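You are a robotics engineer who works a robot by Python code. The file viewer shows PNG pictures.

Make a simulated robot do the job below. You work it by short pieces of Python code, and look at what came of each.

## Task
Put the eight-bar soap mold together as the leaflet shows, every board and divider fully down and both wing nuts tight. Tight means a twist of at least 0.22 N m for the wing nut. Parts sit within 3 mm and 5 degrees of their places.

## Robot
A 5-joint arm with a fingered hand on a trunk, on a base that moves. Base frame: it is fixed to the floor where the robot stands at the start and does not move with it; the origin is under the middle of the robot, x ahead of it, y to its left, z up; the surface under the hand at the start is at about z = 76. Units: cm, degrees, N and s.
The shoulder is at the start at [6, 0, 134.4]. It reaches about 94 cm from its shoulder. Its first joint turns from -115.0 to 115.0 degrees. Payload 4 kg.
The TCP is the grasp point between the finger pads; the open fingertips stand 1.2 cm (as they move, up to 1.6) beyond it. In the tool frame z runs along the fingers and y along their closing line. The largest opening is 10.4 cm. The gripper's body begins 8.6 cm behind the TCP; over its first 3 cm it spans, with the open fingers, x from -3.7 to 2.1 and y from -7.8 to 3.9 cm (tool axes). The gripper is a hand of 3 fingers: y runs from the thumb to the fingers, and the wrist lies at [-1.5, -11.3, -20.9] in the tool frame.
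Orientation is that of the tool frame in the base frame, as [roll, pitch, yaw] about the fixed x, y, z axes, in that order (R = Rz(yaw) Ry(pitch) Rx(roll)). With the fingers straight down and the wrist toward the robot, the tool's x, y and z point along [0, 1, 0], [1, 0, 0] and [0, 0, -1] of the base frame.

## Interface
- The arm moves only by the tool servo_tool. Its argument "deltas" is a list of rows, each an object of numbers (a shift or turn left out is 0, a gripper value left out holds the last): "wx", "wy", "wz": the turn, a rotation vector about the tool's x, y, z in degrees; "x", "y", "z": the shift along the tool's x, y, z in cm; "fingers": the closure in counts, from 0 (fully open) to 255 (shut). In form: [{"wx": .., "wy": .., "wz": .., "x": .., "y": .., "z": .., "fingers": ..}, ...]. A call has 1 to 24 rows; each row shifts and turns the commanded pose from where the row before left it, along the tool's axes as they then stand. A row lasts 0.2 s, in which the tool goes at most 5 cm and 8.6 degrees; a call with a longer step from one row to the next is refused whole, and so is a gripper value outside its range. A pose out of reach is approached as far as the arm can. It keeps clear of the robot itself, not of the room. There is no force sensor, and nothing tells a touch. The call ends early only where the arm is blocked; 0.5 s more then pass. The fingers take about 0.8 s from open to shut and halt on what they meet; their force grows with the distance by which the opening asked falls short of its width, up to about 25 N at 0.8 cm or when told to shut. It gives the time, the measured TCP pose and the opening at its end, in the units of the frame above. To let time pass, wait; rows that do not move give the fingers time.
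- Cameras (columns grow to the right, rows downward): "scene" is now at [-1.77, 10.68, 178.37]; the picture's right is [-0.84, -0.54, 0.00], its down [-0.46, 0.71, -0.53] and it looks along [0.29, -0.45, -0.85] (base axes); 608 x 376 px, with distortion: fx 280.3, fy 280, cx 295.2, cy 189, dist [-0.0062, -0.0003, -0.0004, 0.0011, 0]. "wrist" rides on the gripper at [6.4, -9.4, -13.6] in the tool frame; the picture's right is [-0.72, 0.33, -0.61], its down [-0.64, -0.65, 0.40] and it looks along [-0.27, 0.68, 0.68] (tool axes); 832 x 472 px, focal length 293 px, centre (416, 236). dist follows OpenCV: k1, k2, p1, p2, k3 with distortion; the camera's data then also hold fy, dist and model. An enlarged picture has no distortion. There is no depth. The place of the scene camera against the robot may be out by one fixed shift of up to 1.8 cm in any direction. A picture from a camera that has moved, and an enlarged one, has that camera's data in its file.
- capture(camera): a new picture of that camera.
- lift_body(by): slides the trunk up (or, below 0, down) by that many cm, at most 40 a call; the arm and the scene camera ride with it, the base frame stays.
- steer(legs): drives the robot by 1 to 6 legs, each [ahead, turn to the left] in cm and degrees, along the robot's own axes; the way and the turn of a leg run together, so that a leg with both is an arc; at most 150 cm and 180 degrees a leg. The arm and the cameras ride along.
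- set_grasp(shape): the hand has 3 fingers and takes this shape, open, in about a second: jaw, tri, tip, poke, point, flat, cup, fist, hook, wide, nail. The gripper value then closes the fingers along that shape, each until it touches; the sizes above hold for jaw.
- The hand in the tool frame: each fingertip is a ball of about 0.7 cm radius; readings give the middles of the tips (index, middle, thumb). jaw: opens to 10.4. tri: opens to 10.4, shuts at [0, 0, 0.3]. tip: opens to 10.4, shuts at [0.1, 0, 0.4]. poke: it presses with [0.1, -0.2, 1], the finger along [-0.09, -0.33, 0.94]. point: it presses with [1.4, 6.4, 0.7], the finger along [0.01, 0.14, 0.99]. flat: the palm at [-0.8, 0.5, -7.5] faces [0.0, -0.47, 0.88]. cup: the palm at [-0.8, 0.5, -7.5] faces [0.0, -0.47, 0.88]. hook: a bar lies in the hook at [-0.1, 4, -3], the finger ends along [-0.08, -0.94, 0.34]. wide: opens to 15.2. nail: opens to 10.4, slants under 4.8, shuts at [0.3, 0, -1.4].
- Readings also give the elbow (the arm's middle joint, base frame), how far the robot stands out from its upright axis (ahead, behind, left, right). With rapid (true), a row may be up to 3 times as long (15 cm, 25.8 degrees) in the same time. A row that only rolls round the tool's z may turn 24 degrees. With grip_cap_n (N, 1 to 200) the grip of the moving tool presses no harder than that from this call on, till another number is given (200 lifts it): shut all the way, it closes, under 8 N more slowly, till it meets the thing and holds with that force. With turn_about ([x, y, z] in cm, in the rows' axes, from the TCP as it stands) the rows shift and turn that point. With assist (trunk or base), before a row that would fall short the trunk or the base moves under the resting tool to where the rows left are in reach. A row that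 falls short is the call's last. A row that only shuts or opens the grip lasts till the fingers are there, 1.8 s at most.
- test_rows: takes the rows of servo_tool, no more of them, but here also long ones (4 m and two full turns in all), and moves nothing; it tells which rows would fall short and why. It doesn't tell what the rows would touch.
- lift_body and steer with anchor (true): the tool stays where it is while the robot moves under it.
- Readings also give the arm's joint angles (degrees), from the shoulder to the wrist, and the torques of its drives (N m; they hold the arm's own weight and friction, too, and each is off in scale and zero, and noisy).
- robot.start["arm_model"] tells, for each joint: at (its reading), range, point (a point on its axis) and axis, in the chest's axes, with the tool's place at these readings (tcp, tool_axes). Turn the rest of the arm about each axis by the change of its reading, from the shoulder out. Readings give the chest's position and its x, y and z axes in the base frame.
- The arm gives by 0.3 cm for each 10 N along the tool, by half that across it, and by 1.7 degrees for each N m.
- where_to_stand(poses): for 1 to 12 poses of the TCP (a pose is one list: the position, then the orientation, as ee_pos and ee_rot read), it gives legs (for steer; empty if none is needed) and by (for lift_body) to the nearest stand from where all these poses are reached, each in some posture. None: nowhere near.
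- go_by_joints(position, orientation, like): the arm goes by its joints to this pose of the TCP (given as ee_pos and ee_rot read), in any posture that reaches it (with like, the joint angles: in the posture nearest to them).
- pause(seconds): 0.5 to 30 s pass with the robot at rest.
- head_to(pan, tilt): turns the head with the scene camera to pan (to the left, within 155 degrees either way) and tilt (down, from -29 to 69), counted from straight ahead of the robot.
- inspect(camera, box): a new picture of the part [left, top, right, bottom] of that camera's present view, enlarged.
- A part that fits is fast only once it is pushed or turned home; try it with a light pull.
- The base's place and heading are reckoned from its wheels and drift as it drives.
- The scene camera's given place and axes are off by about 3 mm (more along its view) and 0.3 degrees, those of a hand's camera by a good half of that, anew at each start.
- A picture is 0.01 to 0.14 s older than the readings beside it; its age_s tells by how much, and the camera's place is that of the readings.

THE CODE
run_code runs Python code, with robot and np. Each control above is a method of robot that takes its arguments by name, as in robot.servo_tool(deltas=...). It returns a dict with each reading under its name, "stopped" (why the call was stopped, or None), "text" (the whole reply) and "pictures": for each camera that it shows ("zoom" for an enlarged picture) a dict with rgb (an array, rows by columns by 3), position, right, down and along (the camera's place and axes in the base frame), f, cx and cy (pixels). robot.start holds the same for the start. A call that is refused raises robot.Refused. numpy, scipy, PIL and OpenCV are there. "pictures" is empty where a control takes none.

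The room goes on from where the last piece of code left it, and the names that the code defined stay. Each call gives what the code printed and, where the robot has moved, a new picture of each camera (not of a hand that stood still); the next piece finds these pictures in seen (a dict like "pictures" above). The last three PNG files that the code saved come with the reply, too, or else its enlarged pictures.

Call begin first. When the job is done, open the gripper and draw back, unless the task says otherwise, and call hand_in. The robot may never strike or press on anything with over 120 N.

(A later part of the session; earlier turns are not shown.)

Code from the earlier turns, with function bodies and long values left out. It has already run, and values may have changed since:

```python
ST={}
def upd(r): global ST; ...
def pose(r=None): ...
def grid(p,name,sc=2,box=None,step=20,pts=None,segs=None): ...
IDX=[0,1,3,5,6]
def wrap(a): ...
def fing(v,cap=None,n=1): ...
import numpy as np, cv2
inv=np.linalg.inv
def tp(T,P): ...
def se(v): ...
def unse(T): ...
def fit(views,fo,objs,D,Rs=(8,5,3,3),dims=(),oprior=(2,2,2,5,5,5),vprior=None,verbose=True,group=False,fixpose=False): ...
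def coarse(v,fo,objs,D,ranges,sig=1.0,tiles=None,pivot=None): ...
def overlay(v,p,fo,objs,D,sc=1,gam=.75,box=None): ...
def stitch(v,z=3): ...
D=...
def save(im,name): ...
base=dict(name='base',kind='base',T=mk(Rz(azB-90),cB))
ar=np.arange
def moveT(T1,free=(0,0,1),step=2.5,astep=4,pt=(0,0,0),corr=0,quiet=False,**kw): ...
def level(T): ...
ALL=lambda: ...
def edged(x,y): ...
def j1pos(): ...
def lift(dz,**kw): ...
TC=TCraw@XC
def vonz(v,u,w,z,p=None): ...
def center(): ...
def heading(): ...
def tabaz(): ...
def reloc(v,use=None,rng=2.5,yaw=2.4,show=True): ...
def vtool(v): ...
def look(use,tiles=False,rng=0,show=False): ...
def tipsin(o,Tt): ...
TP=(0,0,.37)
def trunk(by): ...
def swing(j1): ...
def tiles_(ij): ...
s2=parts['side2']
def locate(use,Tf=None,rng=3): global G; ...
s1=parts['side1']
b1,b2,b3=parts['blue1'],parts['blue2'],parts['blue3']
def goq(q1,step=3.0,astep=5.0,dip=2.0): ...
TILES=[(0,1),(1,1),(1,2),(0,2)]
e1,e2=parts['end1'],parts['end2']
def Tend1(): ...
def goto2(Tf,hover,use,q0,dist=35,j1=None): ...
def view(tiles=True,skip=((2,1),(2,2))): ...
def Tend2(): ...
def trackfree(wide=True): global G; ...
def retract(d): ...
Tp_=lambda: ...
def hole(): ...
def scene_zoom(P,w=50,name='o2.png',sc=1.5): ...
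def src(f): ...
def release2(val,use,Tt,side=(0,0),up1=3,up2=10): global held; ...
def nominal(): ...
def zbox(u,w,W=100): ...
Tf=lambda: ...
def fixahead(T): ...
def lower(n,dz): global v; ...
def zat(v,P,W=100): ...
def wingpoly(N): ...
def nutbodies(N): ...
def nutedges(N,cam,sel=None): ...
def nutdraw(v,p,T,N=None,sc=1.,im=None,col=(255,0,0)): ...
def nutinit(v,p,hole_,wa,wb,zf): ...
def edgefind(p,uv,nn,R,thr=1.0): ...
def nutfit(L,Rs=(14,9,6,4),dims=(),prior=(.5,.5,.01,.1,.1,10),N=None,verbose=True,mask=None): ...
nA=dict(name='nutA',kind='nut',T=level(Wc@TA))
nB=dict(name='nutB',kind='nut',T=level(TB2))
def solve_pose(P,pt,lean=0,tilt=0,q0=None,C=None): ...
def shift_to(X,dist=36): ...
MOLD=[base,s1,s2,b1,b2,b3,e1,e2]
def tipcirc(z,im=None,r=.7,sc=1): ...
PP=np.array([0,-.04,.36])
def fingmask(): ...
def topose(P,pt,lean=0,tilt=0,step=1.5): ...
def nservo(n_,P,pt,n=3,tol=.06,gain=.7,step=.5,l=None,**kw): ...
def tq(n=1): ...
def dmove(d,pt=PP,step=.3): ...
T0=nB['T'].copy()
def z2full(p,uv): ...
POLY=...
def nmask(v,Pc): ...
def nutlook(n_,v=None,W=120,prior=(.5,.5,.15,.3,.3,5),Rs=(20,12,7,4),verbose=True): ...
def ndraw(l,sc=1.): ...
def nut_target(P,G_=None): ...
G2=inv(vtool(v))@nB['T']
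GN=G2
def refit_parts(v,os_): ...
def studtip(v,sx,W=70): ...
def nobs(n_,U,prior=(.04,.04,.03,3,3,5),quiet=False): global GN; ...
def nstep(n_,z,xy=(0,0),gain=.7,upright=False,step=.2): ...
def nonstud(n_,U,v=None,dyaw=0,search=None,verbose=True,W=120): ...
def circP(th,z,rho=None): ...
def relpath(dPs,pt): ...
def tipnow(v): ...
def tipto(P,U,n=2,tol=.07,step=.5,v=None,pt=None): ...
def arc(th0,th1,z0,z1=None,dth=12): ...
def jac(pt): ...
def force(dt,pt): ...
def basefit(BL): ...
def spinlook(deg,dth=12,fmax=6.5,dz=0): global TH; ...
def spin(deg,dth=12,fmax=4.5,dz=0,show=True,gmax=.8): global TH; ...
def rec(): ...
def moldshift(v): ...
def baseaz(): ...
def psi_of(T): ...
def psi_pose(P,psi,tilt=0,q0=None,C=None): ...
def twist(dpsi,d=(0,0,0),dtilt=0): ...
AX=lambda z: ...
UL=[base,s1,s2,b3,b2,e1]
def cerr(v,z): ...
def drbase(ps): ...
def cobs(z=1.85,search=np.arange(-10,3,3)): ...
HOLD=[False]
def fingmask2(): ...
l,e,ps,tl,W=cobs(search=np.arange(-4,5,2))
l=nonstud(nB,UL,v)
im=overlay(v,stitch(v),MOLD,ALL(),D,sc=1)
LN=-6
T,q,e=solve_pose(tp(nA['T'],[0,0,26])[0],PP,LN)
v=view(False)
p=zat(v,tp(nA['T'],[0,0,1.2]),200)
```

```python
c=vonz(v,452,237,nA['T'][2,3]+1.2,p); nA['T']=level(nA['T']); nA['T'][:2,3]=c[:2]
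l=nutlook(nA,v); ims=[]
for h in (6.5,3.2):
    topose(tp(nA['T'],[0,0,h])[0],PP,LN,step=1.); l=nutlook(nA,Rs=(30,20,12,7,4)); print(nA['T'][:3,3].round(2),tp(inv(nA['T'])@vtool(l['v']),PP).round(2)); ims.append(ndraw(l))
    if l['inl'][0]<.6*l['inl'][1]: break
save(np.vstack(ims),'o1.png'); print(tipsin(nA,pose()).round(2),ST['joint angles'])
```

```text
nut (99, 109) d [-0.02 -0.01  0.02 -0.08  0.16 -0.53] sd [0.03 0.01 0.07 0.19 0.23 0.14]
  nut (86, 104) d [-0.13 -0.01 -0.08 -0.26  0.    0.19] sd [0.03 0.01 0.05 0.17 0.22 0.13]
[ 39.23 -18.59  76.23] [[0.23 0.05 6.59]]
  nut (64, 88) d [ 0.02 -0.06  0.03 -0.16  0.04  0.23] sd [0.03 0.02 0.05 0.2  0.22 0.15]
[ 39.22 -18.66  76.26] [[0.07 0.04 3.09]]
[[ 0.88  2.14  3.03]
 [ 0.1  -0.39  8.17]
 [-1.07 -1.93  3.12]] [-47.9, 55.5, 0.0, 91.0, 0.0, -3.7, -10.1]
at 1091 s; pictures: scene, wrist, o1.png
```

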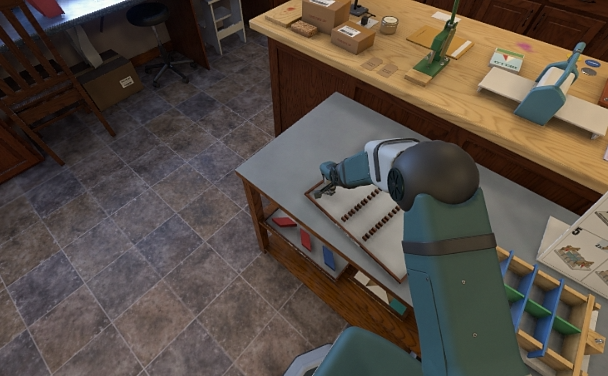

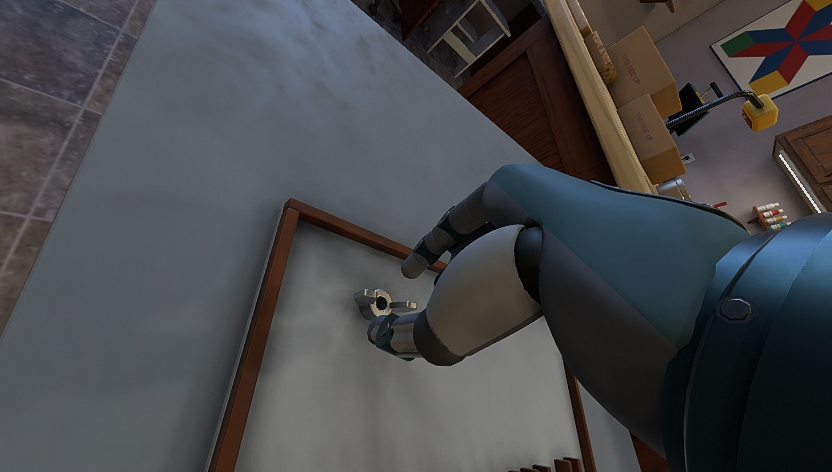

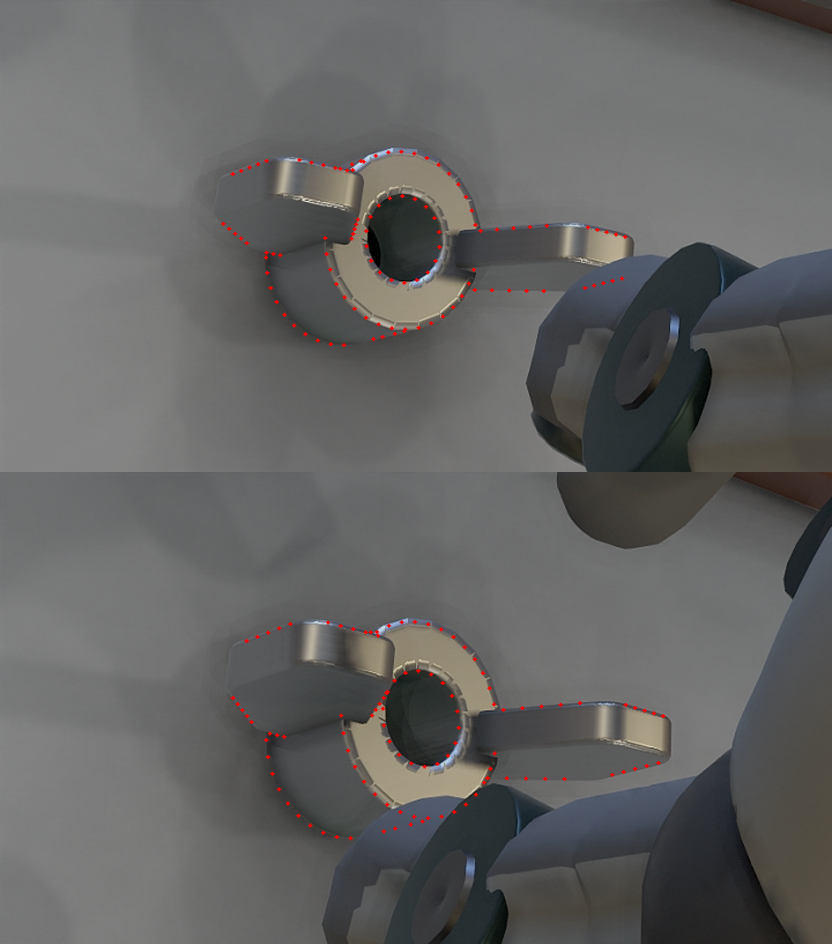

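```python
nA['T']=level(nA['T'])@se([0,0,0,0,0,180])
l=nservo(nA,[0,0,1.6],PP,n=1)
l=nservo(nA,[-.06,-.03,.95],PP,n=3,l=l,step=.3,tol=.05); print(tq(2).round(2),ST['fingertips'])
assert l['inl'][0]>.6*l['inl'][1]
T0=nA['T'].copy(); fing(255,cap=9); fing(255); HOLD[0]=True; print(ST['grip_width'],ST['fingertips'],tq(1).round(2))
l=nutlook(nA,prior=(.3,.3,.02,2,2,8),Rs=(30,20,12,7,4)); print(unse(inv(T0)@nA['T']).round(2),tipsin(nA,vtool(l['v'])).round(2).tolist())
GN=inv(vtool(l['v']))@nA['T']; ims=[ndraw(l)]
lift(2.5,step=.5,pt=PP)
v=view(False); nA['T']=vtool(v)@GN; l=nutlook(nA,v,prior=(.03,.03,.03,3,3,5)); G2=inv(vtool(v))@nA['T']; print(unse(inv(GN)@G2).round(2),ST['grip_width'],ST['fingertips']); ims.append(ndraw(l)); GN=G2
save(np.vstack(ims),'o1.png')
```

```text
err [-0.05 -0.04  1.54] (64, 88)
  err [0.1  0.01 0.22] (62, 83)
  err [0.16 0.04 0.87] (62, 83)
  err [ 0.07 -0.03  0.24] (62, 82)
  err [-0.07 -0.07  0.04] (45, 63)
  err [-0.14 -0.14 -0.01] (45, 79)
[ -0.2  -14.5   -1.02   0.4   -0.02] [[0.06, 2.4, 0.37], [-0.88, -0.37, -4.68], [-0.05, -2.34, 0.35]]
Traceback (most recent call last):
  File "code169", line 4, in <module>
    assert l['inl'][0]>.6*l['inl'][1]
           ^^^^^^^^^^^^^^^^^^^^^^^^^^
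AssertionError
at 1095 s; pictures: scene, wrist, 2764_zoom.png, 2767_zoom.png, 2770_zoom.png
```

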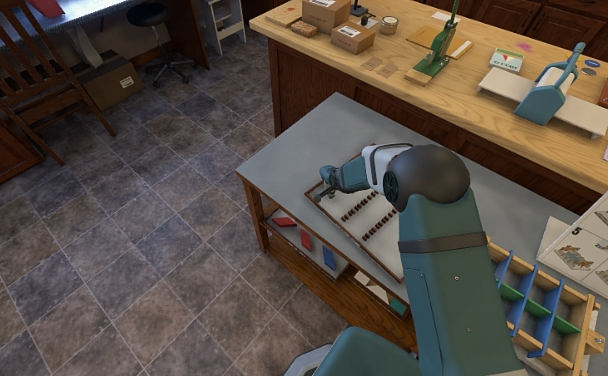

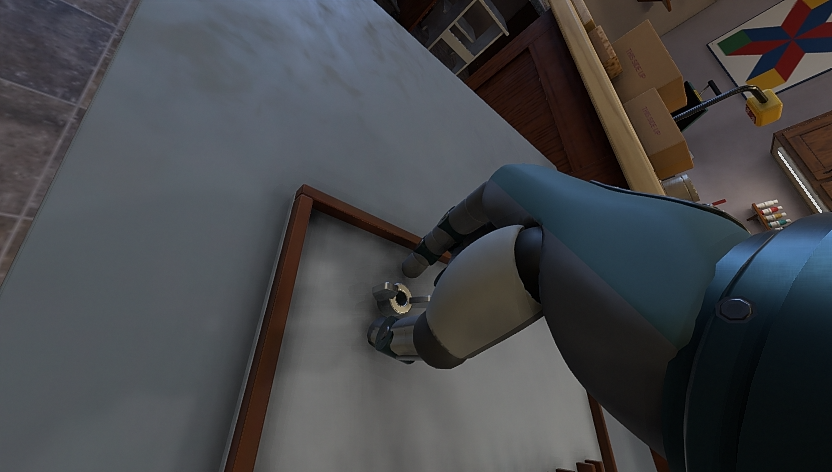

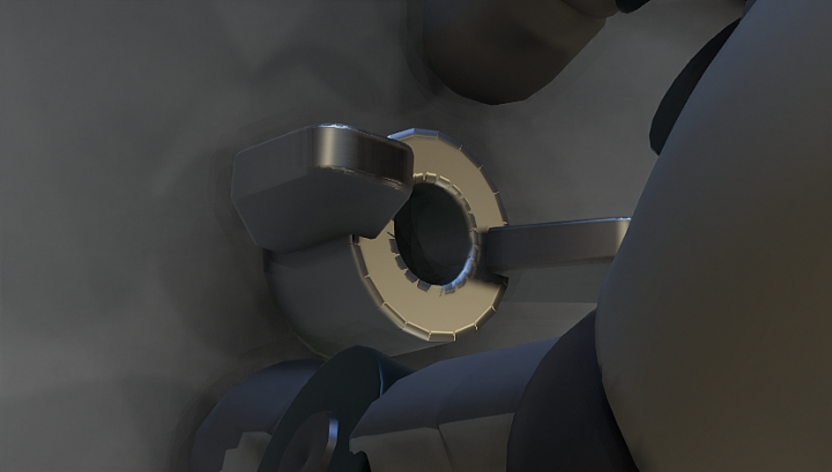

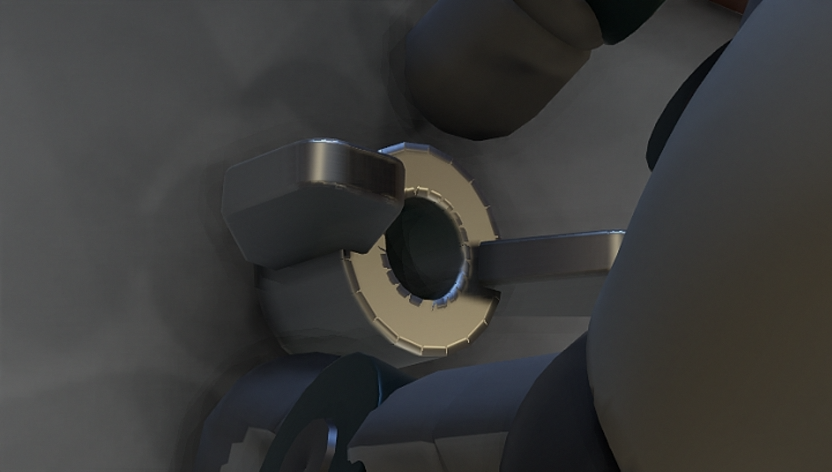

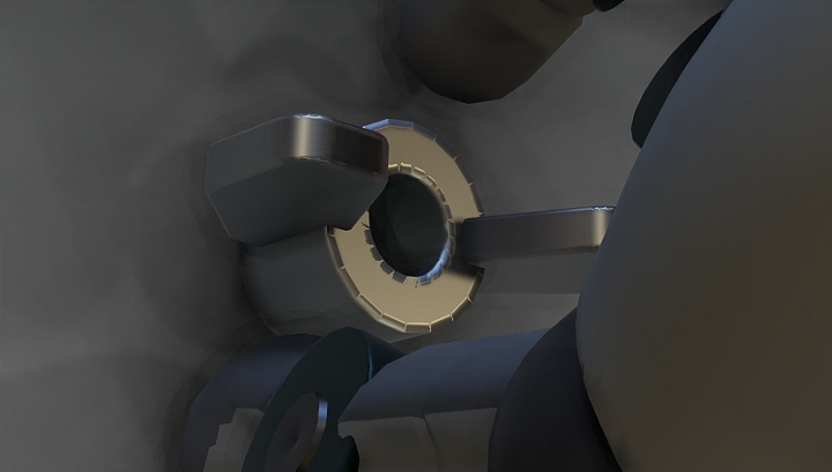

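```python
for i in range(6):
    dmove([0,0,.12]); t=tq(2); print(t.round(2),ST['ee_pos'])
    if t[1]<-19 or t[2]<-4.1: break
v=view(False); T=level(nA['T']); z=tp(vtool(v),PP)[0][2]-.92; cam=v['Tc'][:3,3]; c=tp(T,[0,0,1.2])[0]; c=cam+(c-cam)*(z+1.2-cam[2])/(c[2]-cam[2]); print('z',T[2,3],'->',z); T[:3,3]=c-[0,0,1.2]; nA['T']=T
l=nutlook(nA,v,prior=(.3,.3,.01,.3,.3,5)); print(tp(inv(nA['T'])@vtool(v),PP).round(2)); save(ndraw(l,1.5),'o1.png')
```

```text
[ -0.78 -15.04  -1.53   0.26   0.06] [39.17, -18.59, 77.73]
[ -1.34 -17.42  -3.08  -0.41   0.1 ] [39.16, -18.62, 77.75]
[ -0.66 -18.28  -3.27  -0.52   0.06] [39.16, -18.6, 77.77]
[ -0.52 -18.77  -3.93  -0.52   0.08] [39.08, -18.55, 77.87]
[ -0.37 -19.51  -4.31  -0.7    0.08] [39.03, -18.59, 77.99]
z 76.51269344329899 -> 76.75383309654642
  nut (68, 81) d [-0.13  0.09 -0.   -0.11  0.15 -0.33] sd [0.01 0.01 0.01 0.2  0.2  0.23]
[[-0.21 -0.08  0.92]]
at 1100 s; pictures: scene, wrist, o1.png
```

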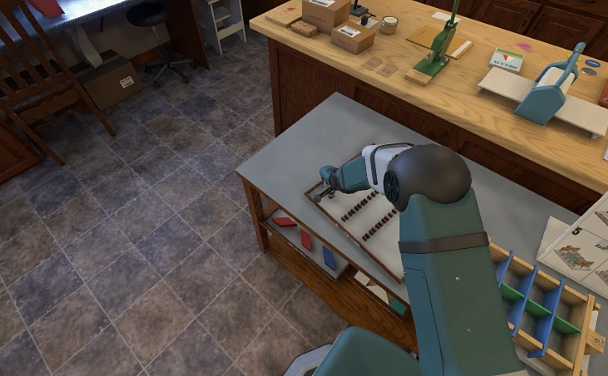

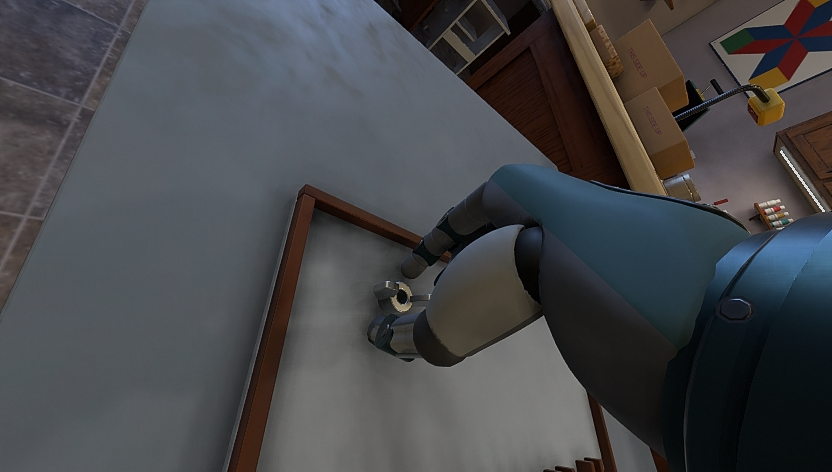

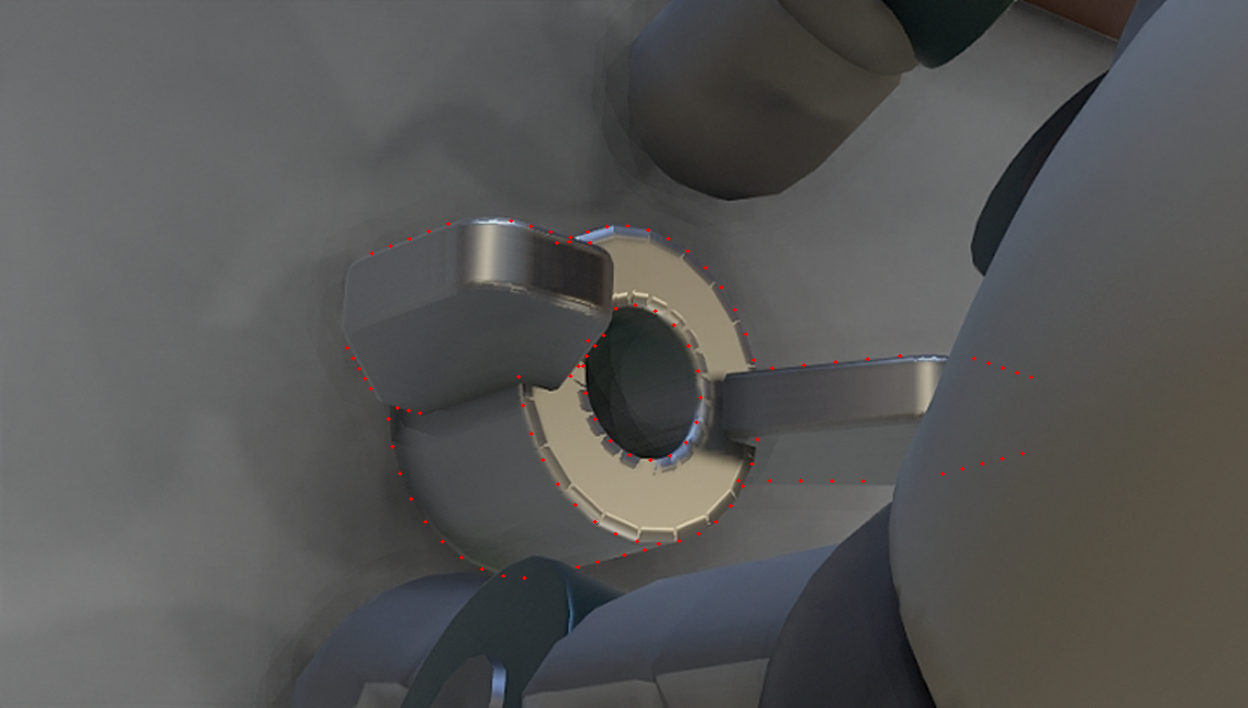

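```python
nA['T'][2,3]-=.08; l=nutlook(nA,v,prior=(.3,.3,.01,.3,.3,5)); e=tp(inv(nA['T'])@vtool(v),PP)[0]; print(e.round(2))
dmove(-nA['T'][:3,:3]@(e-[-.03,-.04,.94])); print(tq(2).round(2))
l=nutlook(nA,prior=(.3,.3,.03,.3,.3,5)); print(tp(inv(nA['T'])@vtool(l['v']),PP)[0].round(2))
T0=nA['T'].copy(); fing(255,cap=9); fing(255); HOLD[0]=True; print(ST['grip_width'],ST['fingertips'],tq(1).round(2))
l=nutlook(nA,prior=(.3,.3,.02,2,2,8),Rs=(30,20,12,7,4)); print(unse(inv(T0)@nA['T']).round(2),tipsin(nA,vtool(l['v'])).round(2).tolist())
GN=inv(vtool(l['v']))@nA['T']; ims=[ndraw(l)]
lift(2.5,step=.5,pt=PP)
v=view(False); nA['T']=vtool(v)@GN; l=nutlook(nA,v,prior=(.03,.03,.03,3,3,5)); G2=inv(vtool(v))@nA['T']; print(unse(inv(GN)@G2).round(2),ST['grip_width'],ST['fingertips']); ims.append(ndraw(l)); GN=G2
save(np.vstack(ims),'o1.png')
```

```text
nut (68, 83) d [-0.06 -0.02  0.    0.1   0.07 -0.27] sd [0.01 0.01 0.01 0.2  0.2  0.2 ]
[-0.15 -0.06  1.  ]
[ -0.44 -19.15  -4.    -0.53   0.07]
  nut (63, 78) d [ 0.2  -0.04 -0.03 -0.09  0.06  0.22] sd [0.02 0.01 0.02 0.2  0.21 0.2 ]
[-0.16 -0.04  0.82]
0.81 [[-0.03, 1.3, 0.52], [-0.93, -0.29, -5.12], [0.0, -1.32, 0.33]] [ -0.59 -18.7   -3.46  -0.51   0.07]
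  nut (26, 31) d [ 0.01 -0.01 -0.01  1.39 -1.68 -0.03] sd [0.02 0.01 0.02 0.66 0.48 0.62]
[ 0.01 -0.01 -0.01  1.39 -1.68 -0.03] [[-0.76, -1.2, 0.75], [-0.22, 0.51, 6.4], [0.42, 1.14, 0.85]]
  move err [ 0.03 -0.03 -0.27] ori [ 0.15  0.13 -0.  ] q [-48.   54.4  91.9  -3.8  -9.6]
  nut (27, 33) d [ 0.01 -0.02 -0.01  1.11  0.08  0.65] sd [0.02 0.01 0.02 0.61 0.33 0.63]
[ 0.01 -0.02 -0.01  1.11  0.08  0.65] 0.79 [[-0.03, 1.3, 0.52], [-0.81, -0.17, -5.87], [0.0, -1.32, 0.33]]
at 1104 s; pictures: scene, wrist, o1.png
```

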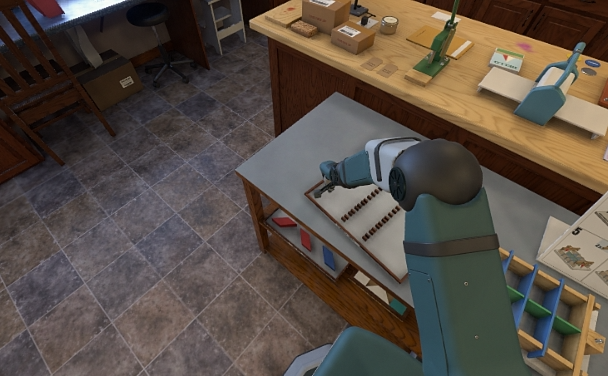

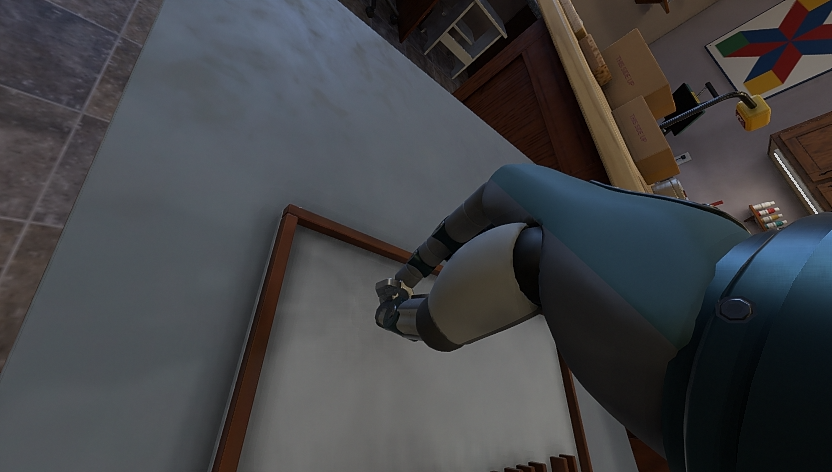

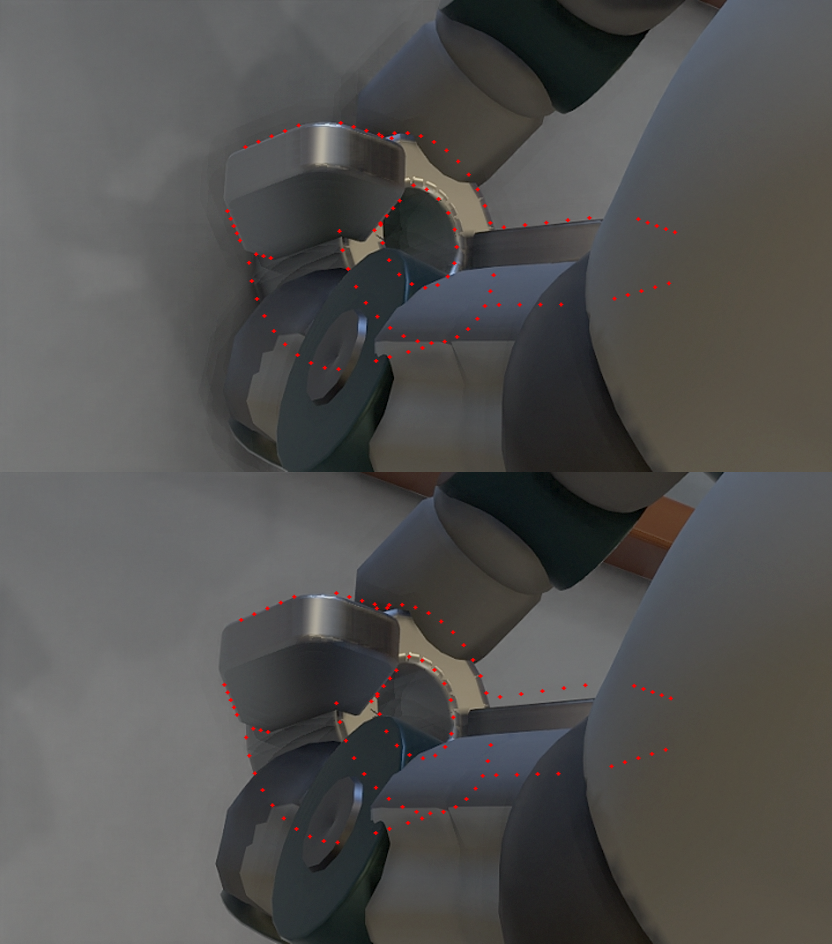

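```python
def fingmask2():
    M=fingmask(); M4=cv2.resize(M,None,fx=4,fy=4,interpolation=cv2.INTER_NEAREST)
    if HOLD[0]:
        M4[:]=0
        for q in POLY: cv2.fillPoly(M4,[np.round((q+.5)*4-.5).astype(np.int32)],1)
    return M4
lift(14,step=1.5,pt=PP); SX=D['sx']
T,q,e=solve_pose(tp(base['T'],[SX,0,15])[0],PP,LN); print(q[IDX].round(1),e)
qm=np.array(q); qm[0]=ST['joint angles'][0]; goq(qm,step=2); goq(q,step=2.5)
v=locate(MOLD,rng=.75)
nA['T']=vtool(v)@GN; l=nutlook(nA,v,prior=(.04,.04,.03,4,4,6)); G2=inv(vtool(v))@nA['T']; print(unse(inv(GN)@G2).round(2)); GN=G2
moveT(nut_target(tp(base['T'],[SX,0,9.5])[0]),free=[0,0,1],pt=tuple(GN[:3,3]),step=1.2)
UR=[base,s1,s2,b1,e2]
v=look([base,s1,s2,b1],tiles=tiles_(TILES)); refit_parts(v,[e2]); x,im=studtip(v,SX); print('stud',x.round(3))
l=nobs(nA,UR); im2=overlay(l['v'],stitch(l['v']),MOLD,ALL(),D,sc=1); save(im2[500:,400:1700],'o2.png'); save(np.vstack([im,ndraw(l)]),'o1.png')
```

```text
move err [-0.15  0.15  0.15] ori [0. 0. 0.] q [-48.   37.9  94.7  10.   -9.6]
[ 31.5  23.8 122.3  -3.5  -9.9] 1.159942151249905e-09
  coarse [0.25 0.   0.   0.   0.   0.  ] score 2.90
  coarse [-0.1  0.   0.2  0.   0.   0. ] score 3.69
  fit base inl 71/82 med 0.76
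  fit side1 inl 58/66 med 0.28
  fit side2 inl 146/187 med 0.36
  fit blue1 inl 98/124 med 0.47
  fit blue2 inl 75/95 med 0.85
  fit blue3 inl 16/26 med 0.58
  fit end2 inl 109/178 med 0.89
  d base [ 0.014 -0.042 -0.013 -0.16  -0.104  0.006] sd [0.003 0.005 0.01  0.076 0.049 0.018]
  reloc shift [ 0.16 -0.04  0.19 -0.    0.    0.01]
  nut (30, 40) d [-0.02  0.03 -0.01 -1.96 -0.48 -0.89] sd [0.02 0.01 0.02 0.37 0.36 0.21]
[-0.02  0.03 -0.01 -1.96 -0.48 -0.89]
  move err [ 0.03 -0.12  0.02] ori [-0.13  0.05  0.09] q [ 31.6  30.2 122.6 -11.7 -11.8]
   end2 [ 12.8    0.06   0.03   0.33  -0.01 -89.96]
stud [ 0.014 -0.005  0.299]
  nut [ 0.27 -0.01  9.52] tilt [0.4 0.7] yaw -179.1 dG [ 0.01 -0.01 -0.02  0.76 -0.56 -1.45] (32, 44) tq [ -0.57 -14.74  -3.5   -0.85   0.11]
at 1117 s; pictures: scene, wrist, o2.png, o1.png
```

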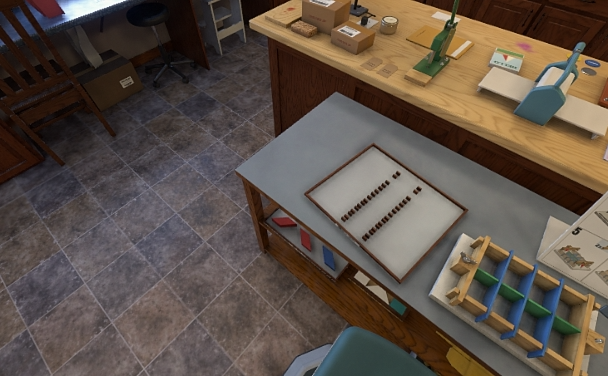

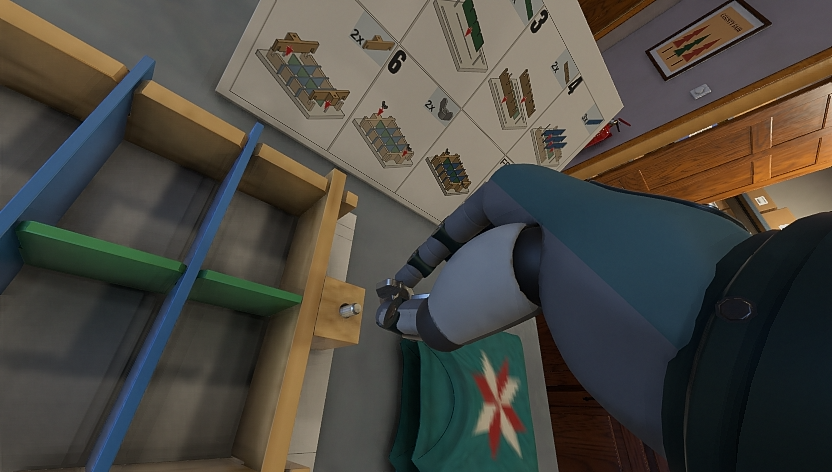

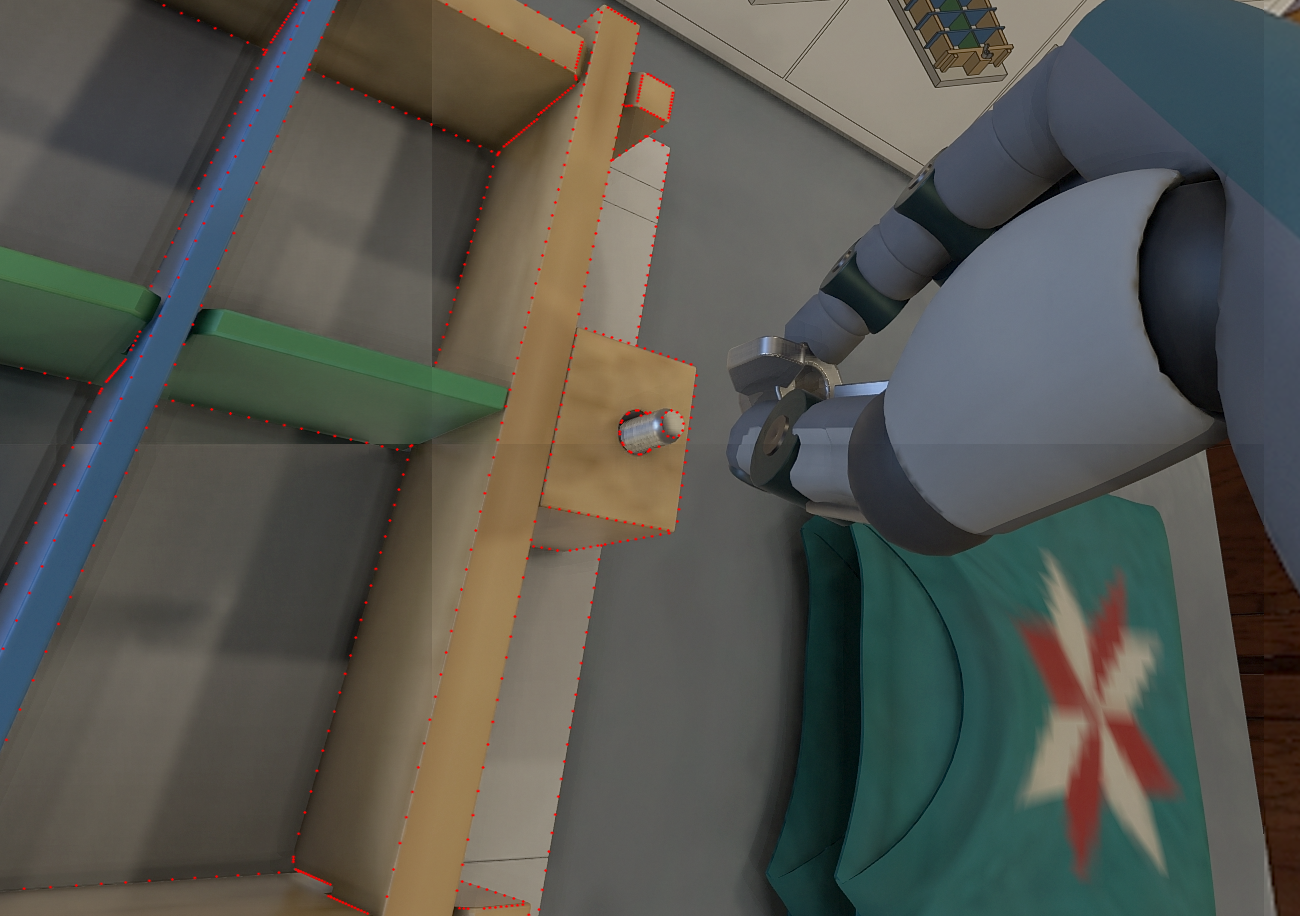

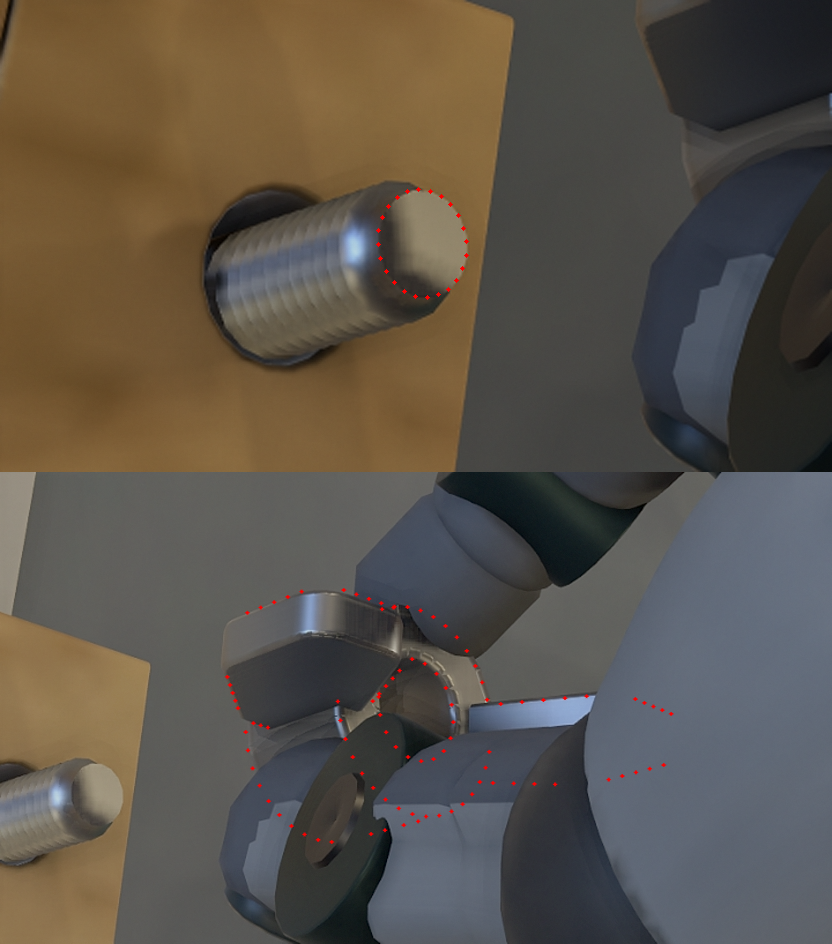

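```python
ray=GN[:3,3]+GN[:3,2]*1.2-TC[:3,3]; ray/=np.linalg.norm(ray); GN[:3,3]+=.26*ray
XY=np.array([.01,0.]); PR=(.02,.02,.015,3,3,5)
def nobs2(n_,U):
    """as nobs, but the distance from the camera is kept"""
    global GN
    d0=np.linalg.norm(GN[:3,3]+GN[:3,2]*1.2-TC[:3,3])
    v=look(U,tiles=tiles_(TILES)); n_['T']=vtool(v)@GN; l=nutlook(n_,v,prior=(.04,.04,.03,3,3,5),verbose=False,Rs=(14,9,6,4)); G2=inv(vtool(v))@n_['T']
    r=G2[:3,3]+G2[:3,2]*1.2-TC[:3,3]; G2[:3,3]+=r*(d0/np.linalg.norm(r)-1); n_['T']=vtool(v)@G2; dG=unse(inv(GN)@G2); GN=G2
    M=inv(base['T'])@n_['T']; print('  nut',(M[:3,3]-[SX,0,0]).round(2),'tilt',np.degrees(M[:2,2]).round(1),'yaw %.1f'%np.degrees(np.arctan2(M[1,0],M[0,0])),'dG',dG.round(2),l['inl'],'tq',np.array(ST['joint torques'])[IDX]); return l
l=nobs2(nA,UR); print(tipsin(nA,vtool(l['v'])).round(2).tolist())
nstep(nA,7.2,XY,upright=True,step=.6); l=nobs2(nA,UR)
for i in range(3):
    nstep(nA,6.75,XY,gain=.6); l=nobs2(nA,UR); e=(inv(base['T'])@nA['T'])[:2,3]-[SX,0]-XY
    if np.abs(e).max()<.05: break
ims=[]
for z in (6.5,6.3,6.1):
    nstep(nA,z,XY,gain=.5); l=nobs2(nA,UR); ims.append(ndraw(l)); M=inv(base['T'])@nA['T']
    if ST['joint torques'][3]>-2.6 or np.degrees(np.abs(M[:2,2]).max())>7: break
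save(np.vstack(ims),'o1.png')
```

```text
nut [0.45 0.07 9.34] tilt [-0.9  0.9] yaw -179.5 dG [-0.02  0.01 -0.    0.22  1.26 -0.48] (33, 46) tq [ -0.57 -14.74  -3.5   -0.85   0.11]
[[-0.58, -1.16, 0.99], [0.06, 0.42, 7.36], [0.58, 1.24, 1.15]]
  nut [ 0.11 -0.03  7.1 ] tilt [-0.1 -0. ] yaw 179.3 dG [ 0.   -0.   -0.   -0.04 -0.03  0.07] (36, 46) tq [ -0.98 -14.1   -3.47  -0.84   0.1 ]
  nut [-0.36 -0.01  6.8 ] tilt [-0.2  0. ] yaw 179.2 dG [-0.    0.   -0.   -0.01  0.03 -0.01] (34, 45) tq [ -0.14 -14.42  -3.3   -0.8    0.07]
  nut [0.2  0.07 6.66] tilt [-0.   0.3] yaw 179.2 dG [ 0.    0.    0.    0.36 -0.11 -0.06] (32, 45) tq [ -0.1  -14.33  -3.27  -0.7   -0.01]
  nut [0.19 0.01 6.72] tilt [-0.1 -0.2] yaw 179.3 dG [ 0.   -0.01 -0.   -0.44  0.08  0.1 ] (35, 45) tq [ -0.62 -15.22  -3.26  -0.82   0.11]
  nut [-0.06 -0.26  6.97] tilt [0.3 0.5] yaw 179.0 dG [ 0.    0.01  0.    0.33 -0.19 -0.14] (34, 45) tq [ -1.02 -15.25  -3.25  -0.79   0.11]
  nut [0.07 0.05 5.97] tilt [0.4 0. ] yaw 179.4 dG [ 0.01  0.01 -0.01 -0.19 -0.2   0.15] (34, 44) tq [ -0.51 -14.91  -4.17  -1.03   0.14]
  nut [0.07 0.07 6.01] tilt [-1.7  0.8] yaw 179.6 dG [-0.03  0.04 -0.02  0.69  2.14  0.15] (36, 45) tq [ -0.49 -14.97  -4.07  -1.29   0.05]
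at 1122 s; pictures: scene, wrist, o1.png
```

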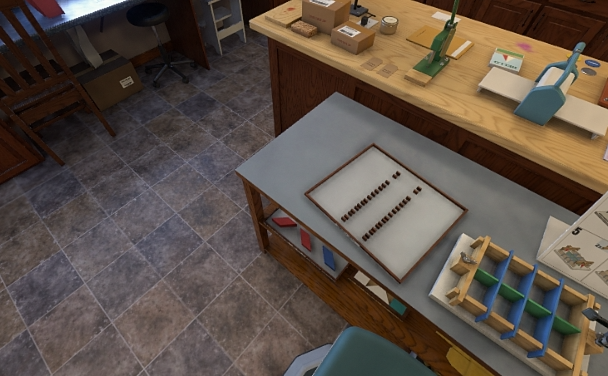

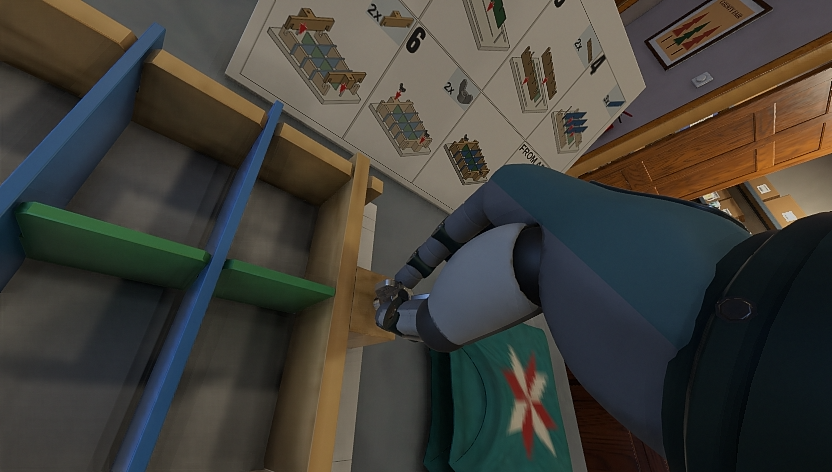

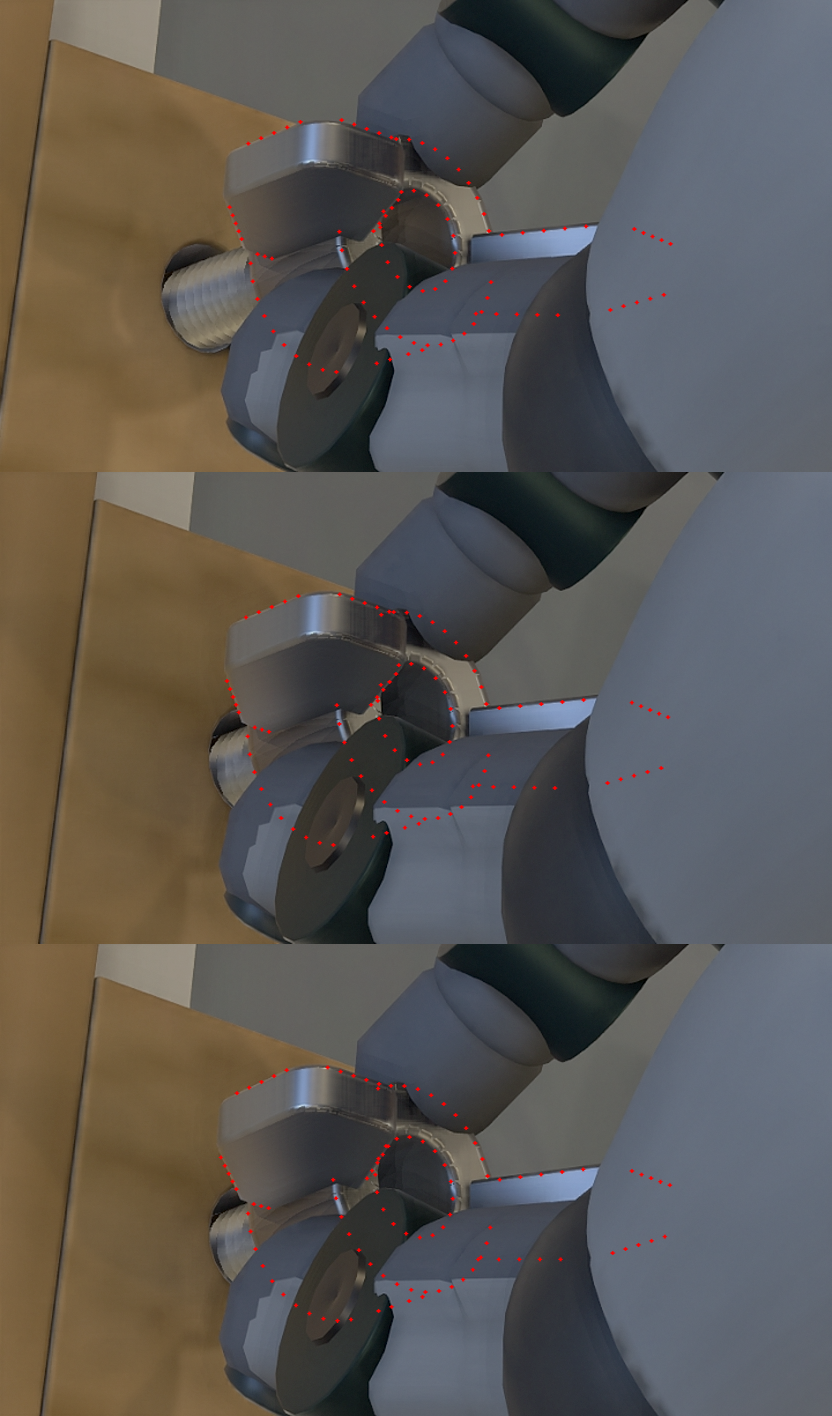

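```python
v=view(tiles_(TILES)); reloc(v,UR,rng=.5,yaw=.6); l=nobs2(nA,UR); ims=[]
for k in range(4):
    z0=(inv(base['T'])@nA['T'])[2,3]
    dmove(base['T'][:3,:3]@[0,0,-.17]); t=tq(2); l=nobs2(nA,UR); print(t.round(2),ST['ee_pos']); ims.append(ndraw(l))
    if t[2]>-2.7 or t[1]>-13.6: break
save(np.vstack(ims[-3:]),'o1.png')
```

```text
coarse [-0.25  0.    0.    0.    0.    0.  ] score 3.09
  coarse [ 0.1  0.  -0.1  0.   0.   0.2] score 3.89
  fit base inl 38/43 med 0.36
  fit side2 inl 46/47 med 0.73
  fit blue1 inl 64/79 med 0.57
  fit end2 inl 96/114 med 0.52
  d base [-0.018  0.013  0.048 -0.064 -0.056 -0.183] sd [0.006 0.012 0.021 0.104 0.065 0.041]
  reloc shift [-0.17  0.01 -0.05  0.   -0.    0.02]
  nut [0.07 0.06 6.01] tilt [-1.9  0.9] yaw 179.5 dG [-0.    0.   -0.    0.11  0.15 -0.11] (36, 45) tq [ -0.49 -14.97  -4.07  -1.29   0.05]
  nut [0.08 0.06 5.84] tilt [-0.8  0.1] yaw 179.3 dG [ 0.01 -0.03  0.01 -0.81 -1.1  -0.1 ] (37, 46) tq [ -0.49 -14.61  -3.57  -0.85   0.04]
[ -0.43 -14.58  -3.37  -0.89   0.09] [22.15, -90.79, 85.54]
  nut [0.04 0.05 5.63] tilt [-1.4  0.3] yaw 177.1 dG [ 0.03 -0.03 -0.02  0.17  0.58 -2.25] (33, 48) tq [ -0.7  -15.37  -3.22  -0.84   0.04]
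[ -0.68 -15.19  -3.42  -0.87   0.03] [22.13, -90.82, 85.36]
  nut [0.04 0.01 5.52] tilt [-0.2  0.4] yaw 175.9 dG [ 0.03  0.01 -0.    0.18 -1.21 -1.2 ] (35, 47) tq [ -0.6  -14.83  -3.88  -0.95   0.07]
[ -0.74 -15.26  -3.62  -0.92   0.1 ] [22.17, -90.85, 85.34]
  nut [0.07 0.02 5.48] tilt [-0.3  0. ] yaw 175.2 dG [-0.03 -0.01  0.03 -0.24  0.07 -0.72] (32, 47) tq [ -0.39 -13.59  -3.18  -0.56   0.01]
[ -0.42 -13.48  -3.12  -0.56   0.03] [21.91, -90.75, 85.21]
at 1126 s; pictures: scene, wrist, o1.png
```

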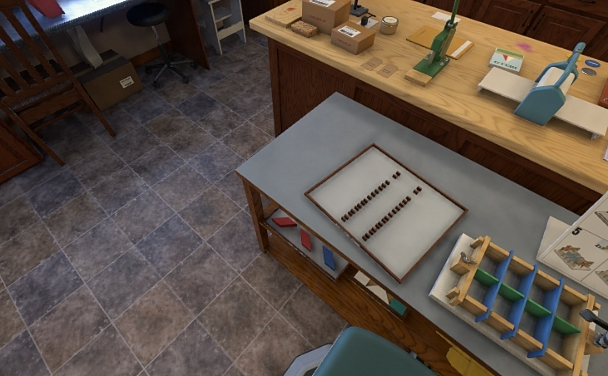

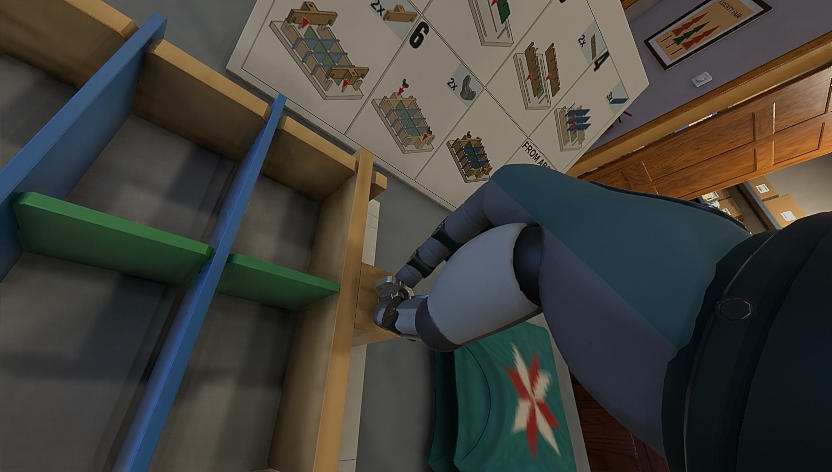

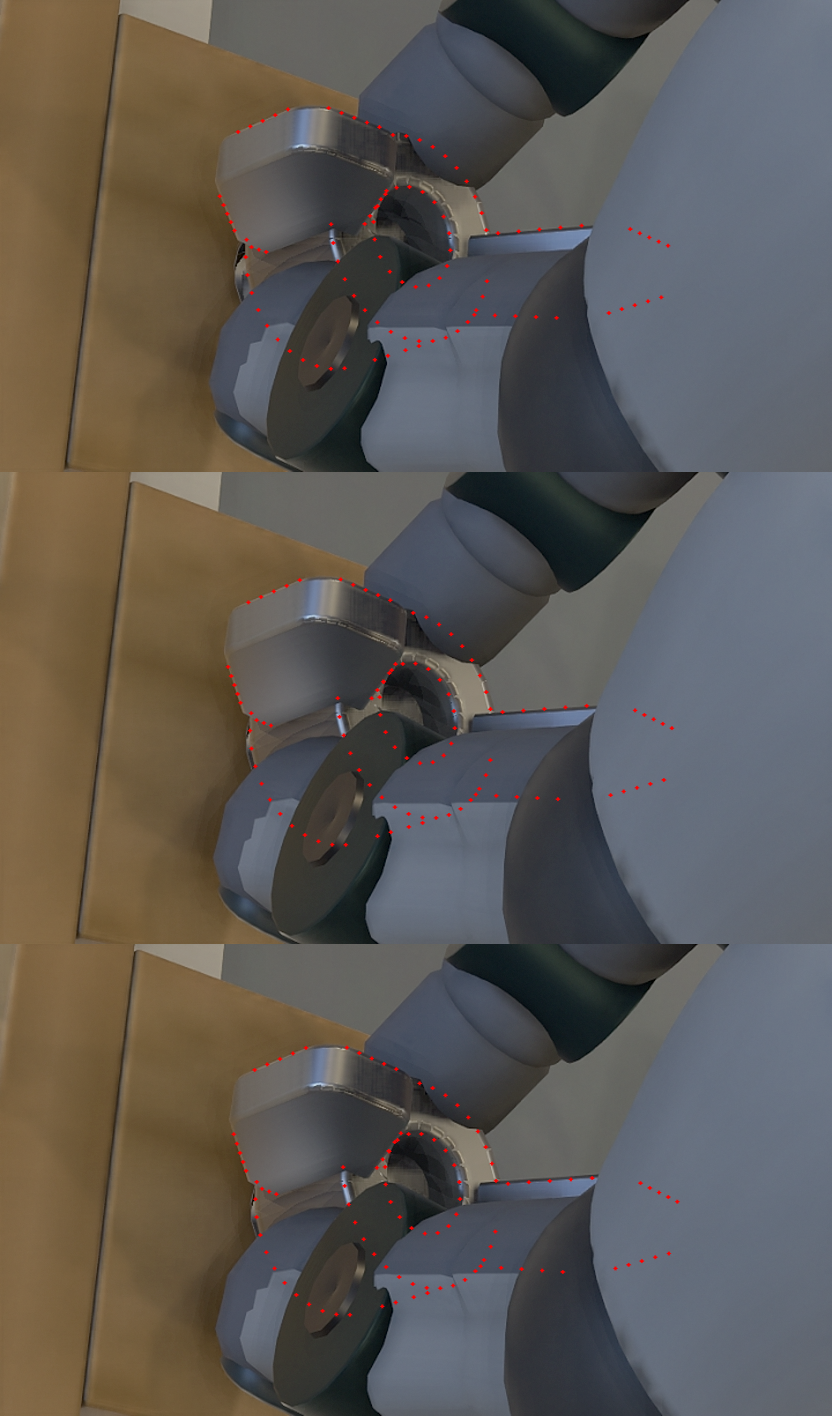

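```python
dmove(base['T'][:3,:3]@[0,0,-.1]); print(tq(2).round(2))
dmove(base['T'][:3,:3]@[0,0,.27]); fing(160); fing(160); HOLD[0]=False; lift(4,step=.6,pt=PP)
upd(robot.head_to(pan=-20,tilt=60))
def look(use,tiles=False,rng=0,show=False):
    """tool pose from the camera against fixed objects (objects are not changed); with a coarse search first"""
    v=view(tiles,skip=((2,1),(2,2),(2,0))); v['Tn']=v['Tc'].copy(); big=v['tiles'][0]['f']>400
    Ts=[o['T'].copy() for o in use]
    import io,contextlib
    with contextlib.redirect_stdout(io.StringIO()): coarse(v,use,ALL(),D,[ar(-.4,.41,.1),ar(-.4,.41,.1),ar(-.3,.31,.15),0,0,0],sig=.8,pivot=level(use[0]['T']))
    Wc=use[0]['T']@inv(Ts[0])
    for o,T in zip(use,Ts): o['T']=T
    v['Tc']=inv(Wc)@v['Tc']; v2=dict(v); v2['tiles']=[v['full']]
    fit([v2],use,ALL(),D,Rs=(2,2),vprior=[.2,.2,.2,.3,.3,.3],fixpose=True,verbose=False); v['Tc']=v2['Tc']
    if big: fit([v],use,ALL(),D,Rs=(4,3),vprior=[.2,.2,.2,.3,.3,.3],fixpose=True,verbose=show)
    return v
UR=[base,s1,s2,b1,b2,e2]; nB_,UL_=nA,UR
l=nonstud(nA,UR); save(ndraw(l,1.5),'o1.png'); YA0=l['yaw']; ZN=l['z']
fing(40,cap=12); fing(40); IT=np.array(ST['fingertips'][0],float)
TH=YA0-90; topose(tp(base['T'],circP(TH,ZN+4.2))[0],IT,-5,5,step=1.)
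v=tipto(circP(TH,ZN+4.2),UR)
BL=[]; th=TH
for k in range(31):
    arc(th,th-12,0); th-=12; BL.append(np.r_[th%360,tq()])
BL=np.array(BL[1:]); bl=basefit(BL); v=look(UR); print(tipnow(v)-circP(th,ZN+4.2),th%360,ST['joint angles']); TH=th
```

```text
[ -0.16 -13.14  -2.88  -0.48   0.08]
  move err [ 0.03 -0.02 -0.18] ori [-0.14 -0.02 -0.09] q [ 31.5  29.7 123.3 -12.3 -10. ]
  nut [ 0.   -0.01  5.53] tilt [0.3 0. ] yaw 175.8 (83, 105) tq [ -0.35 -13.75  -3.84  -0.73   0.02]
  tip err [-0.13 -0.02  0.09]
  tip err [-0.12 -0.04  0.08]
  tip err [-0.02  0.02 -0.02]
res [0.25 0.27 0.19 0.05 0.04]
[-0.048  0.066 -0.001] 73.77870274366353 [31.6, 27.7, 0.0, 124.8, 0.0, -4.8, -9.3]
at 1153 s; pictures: scene, wrist, o1.png
```

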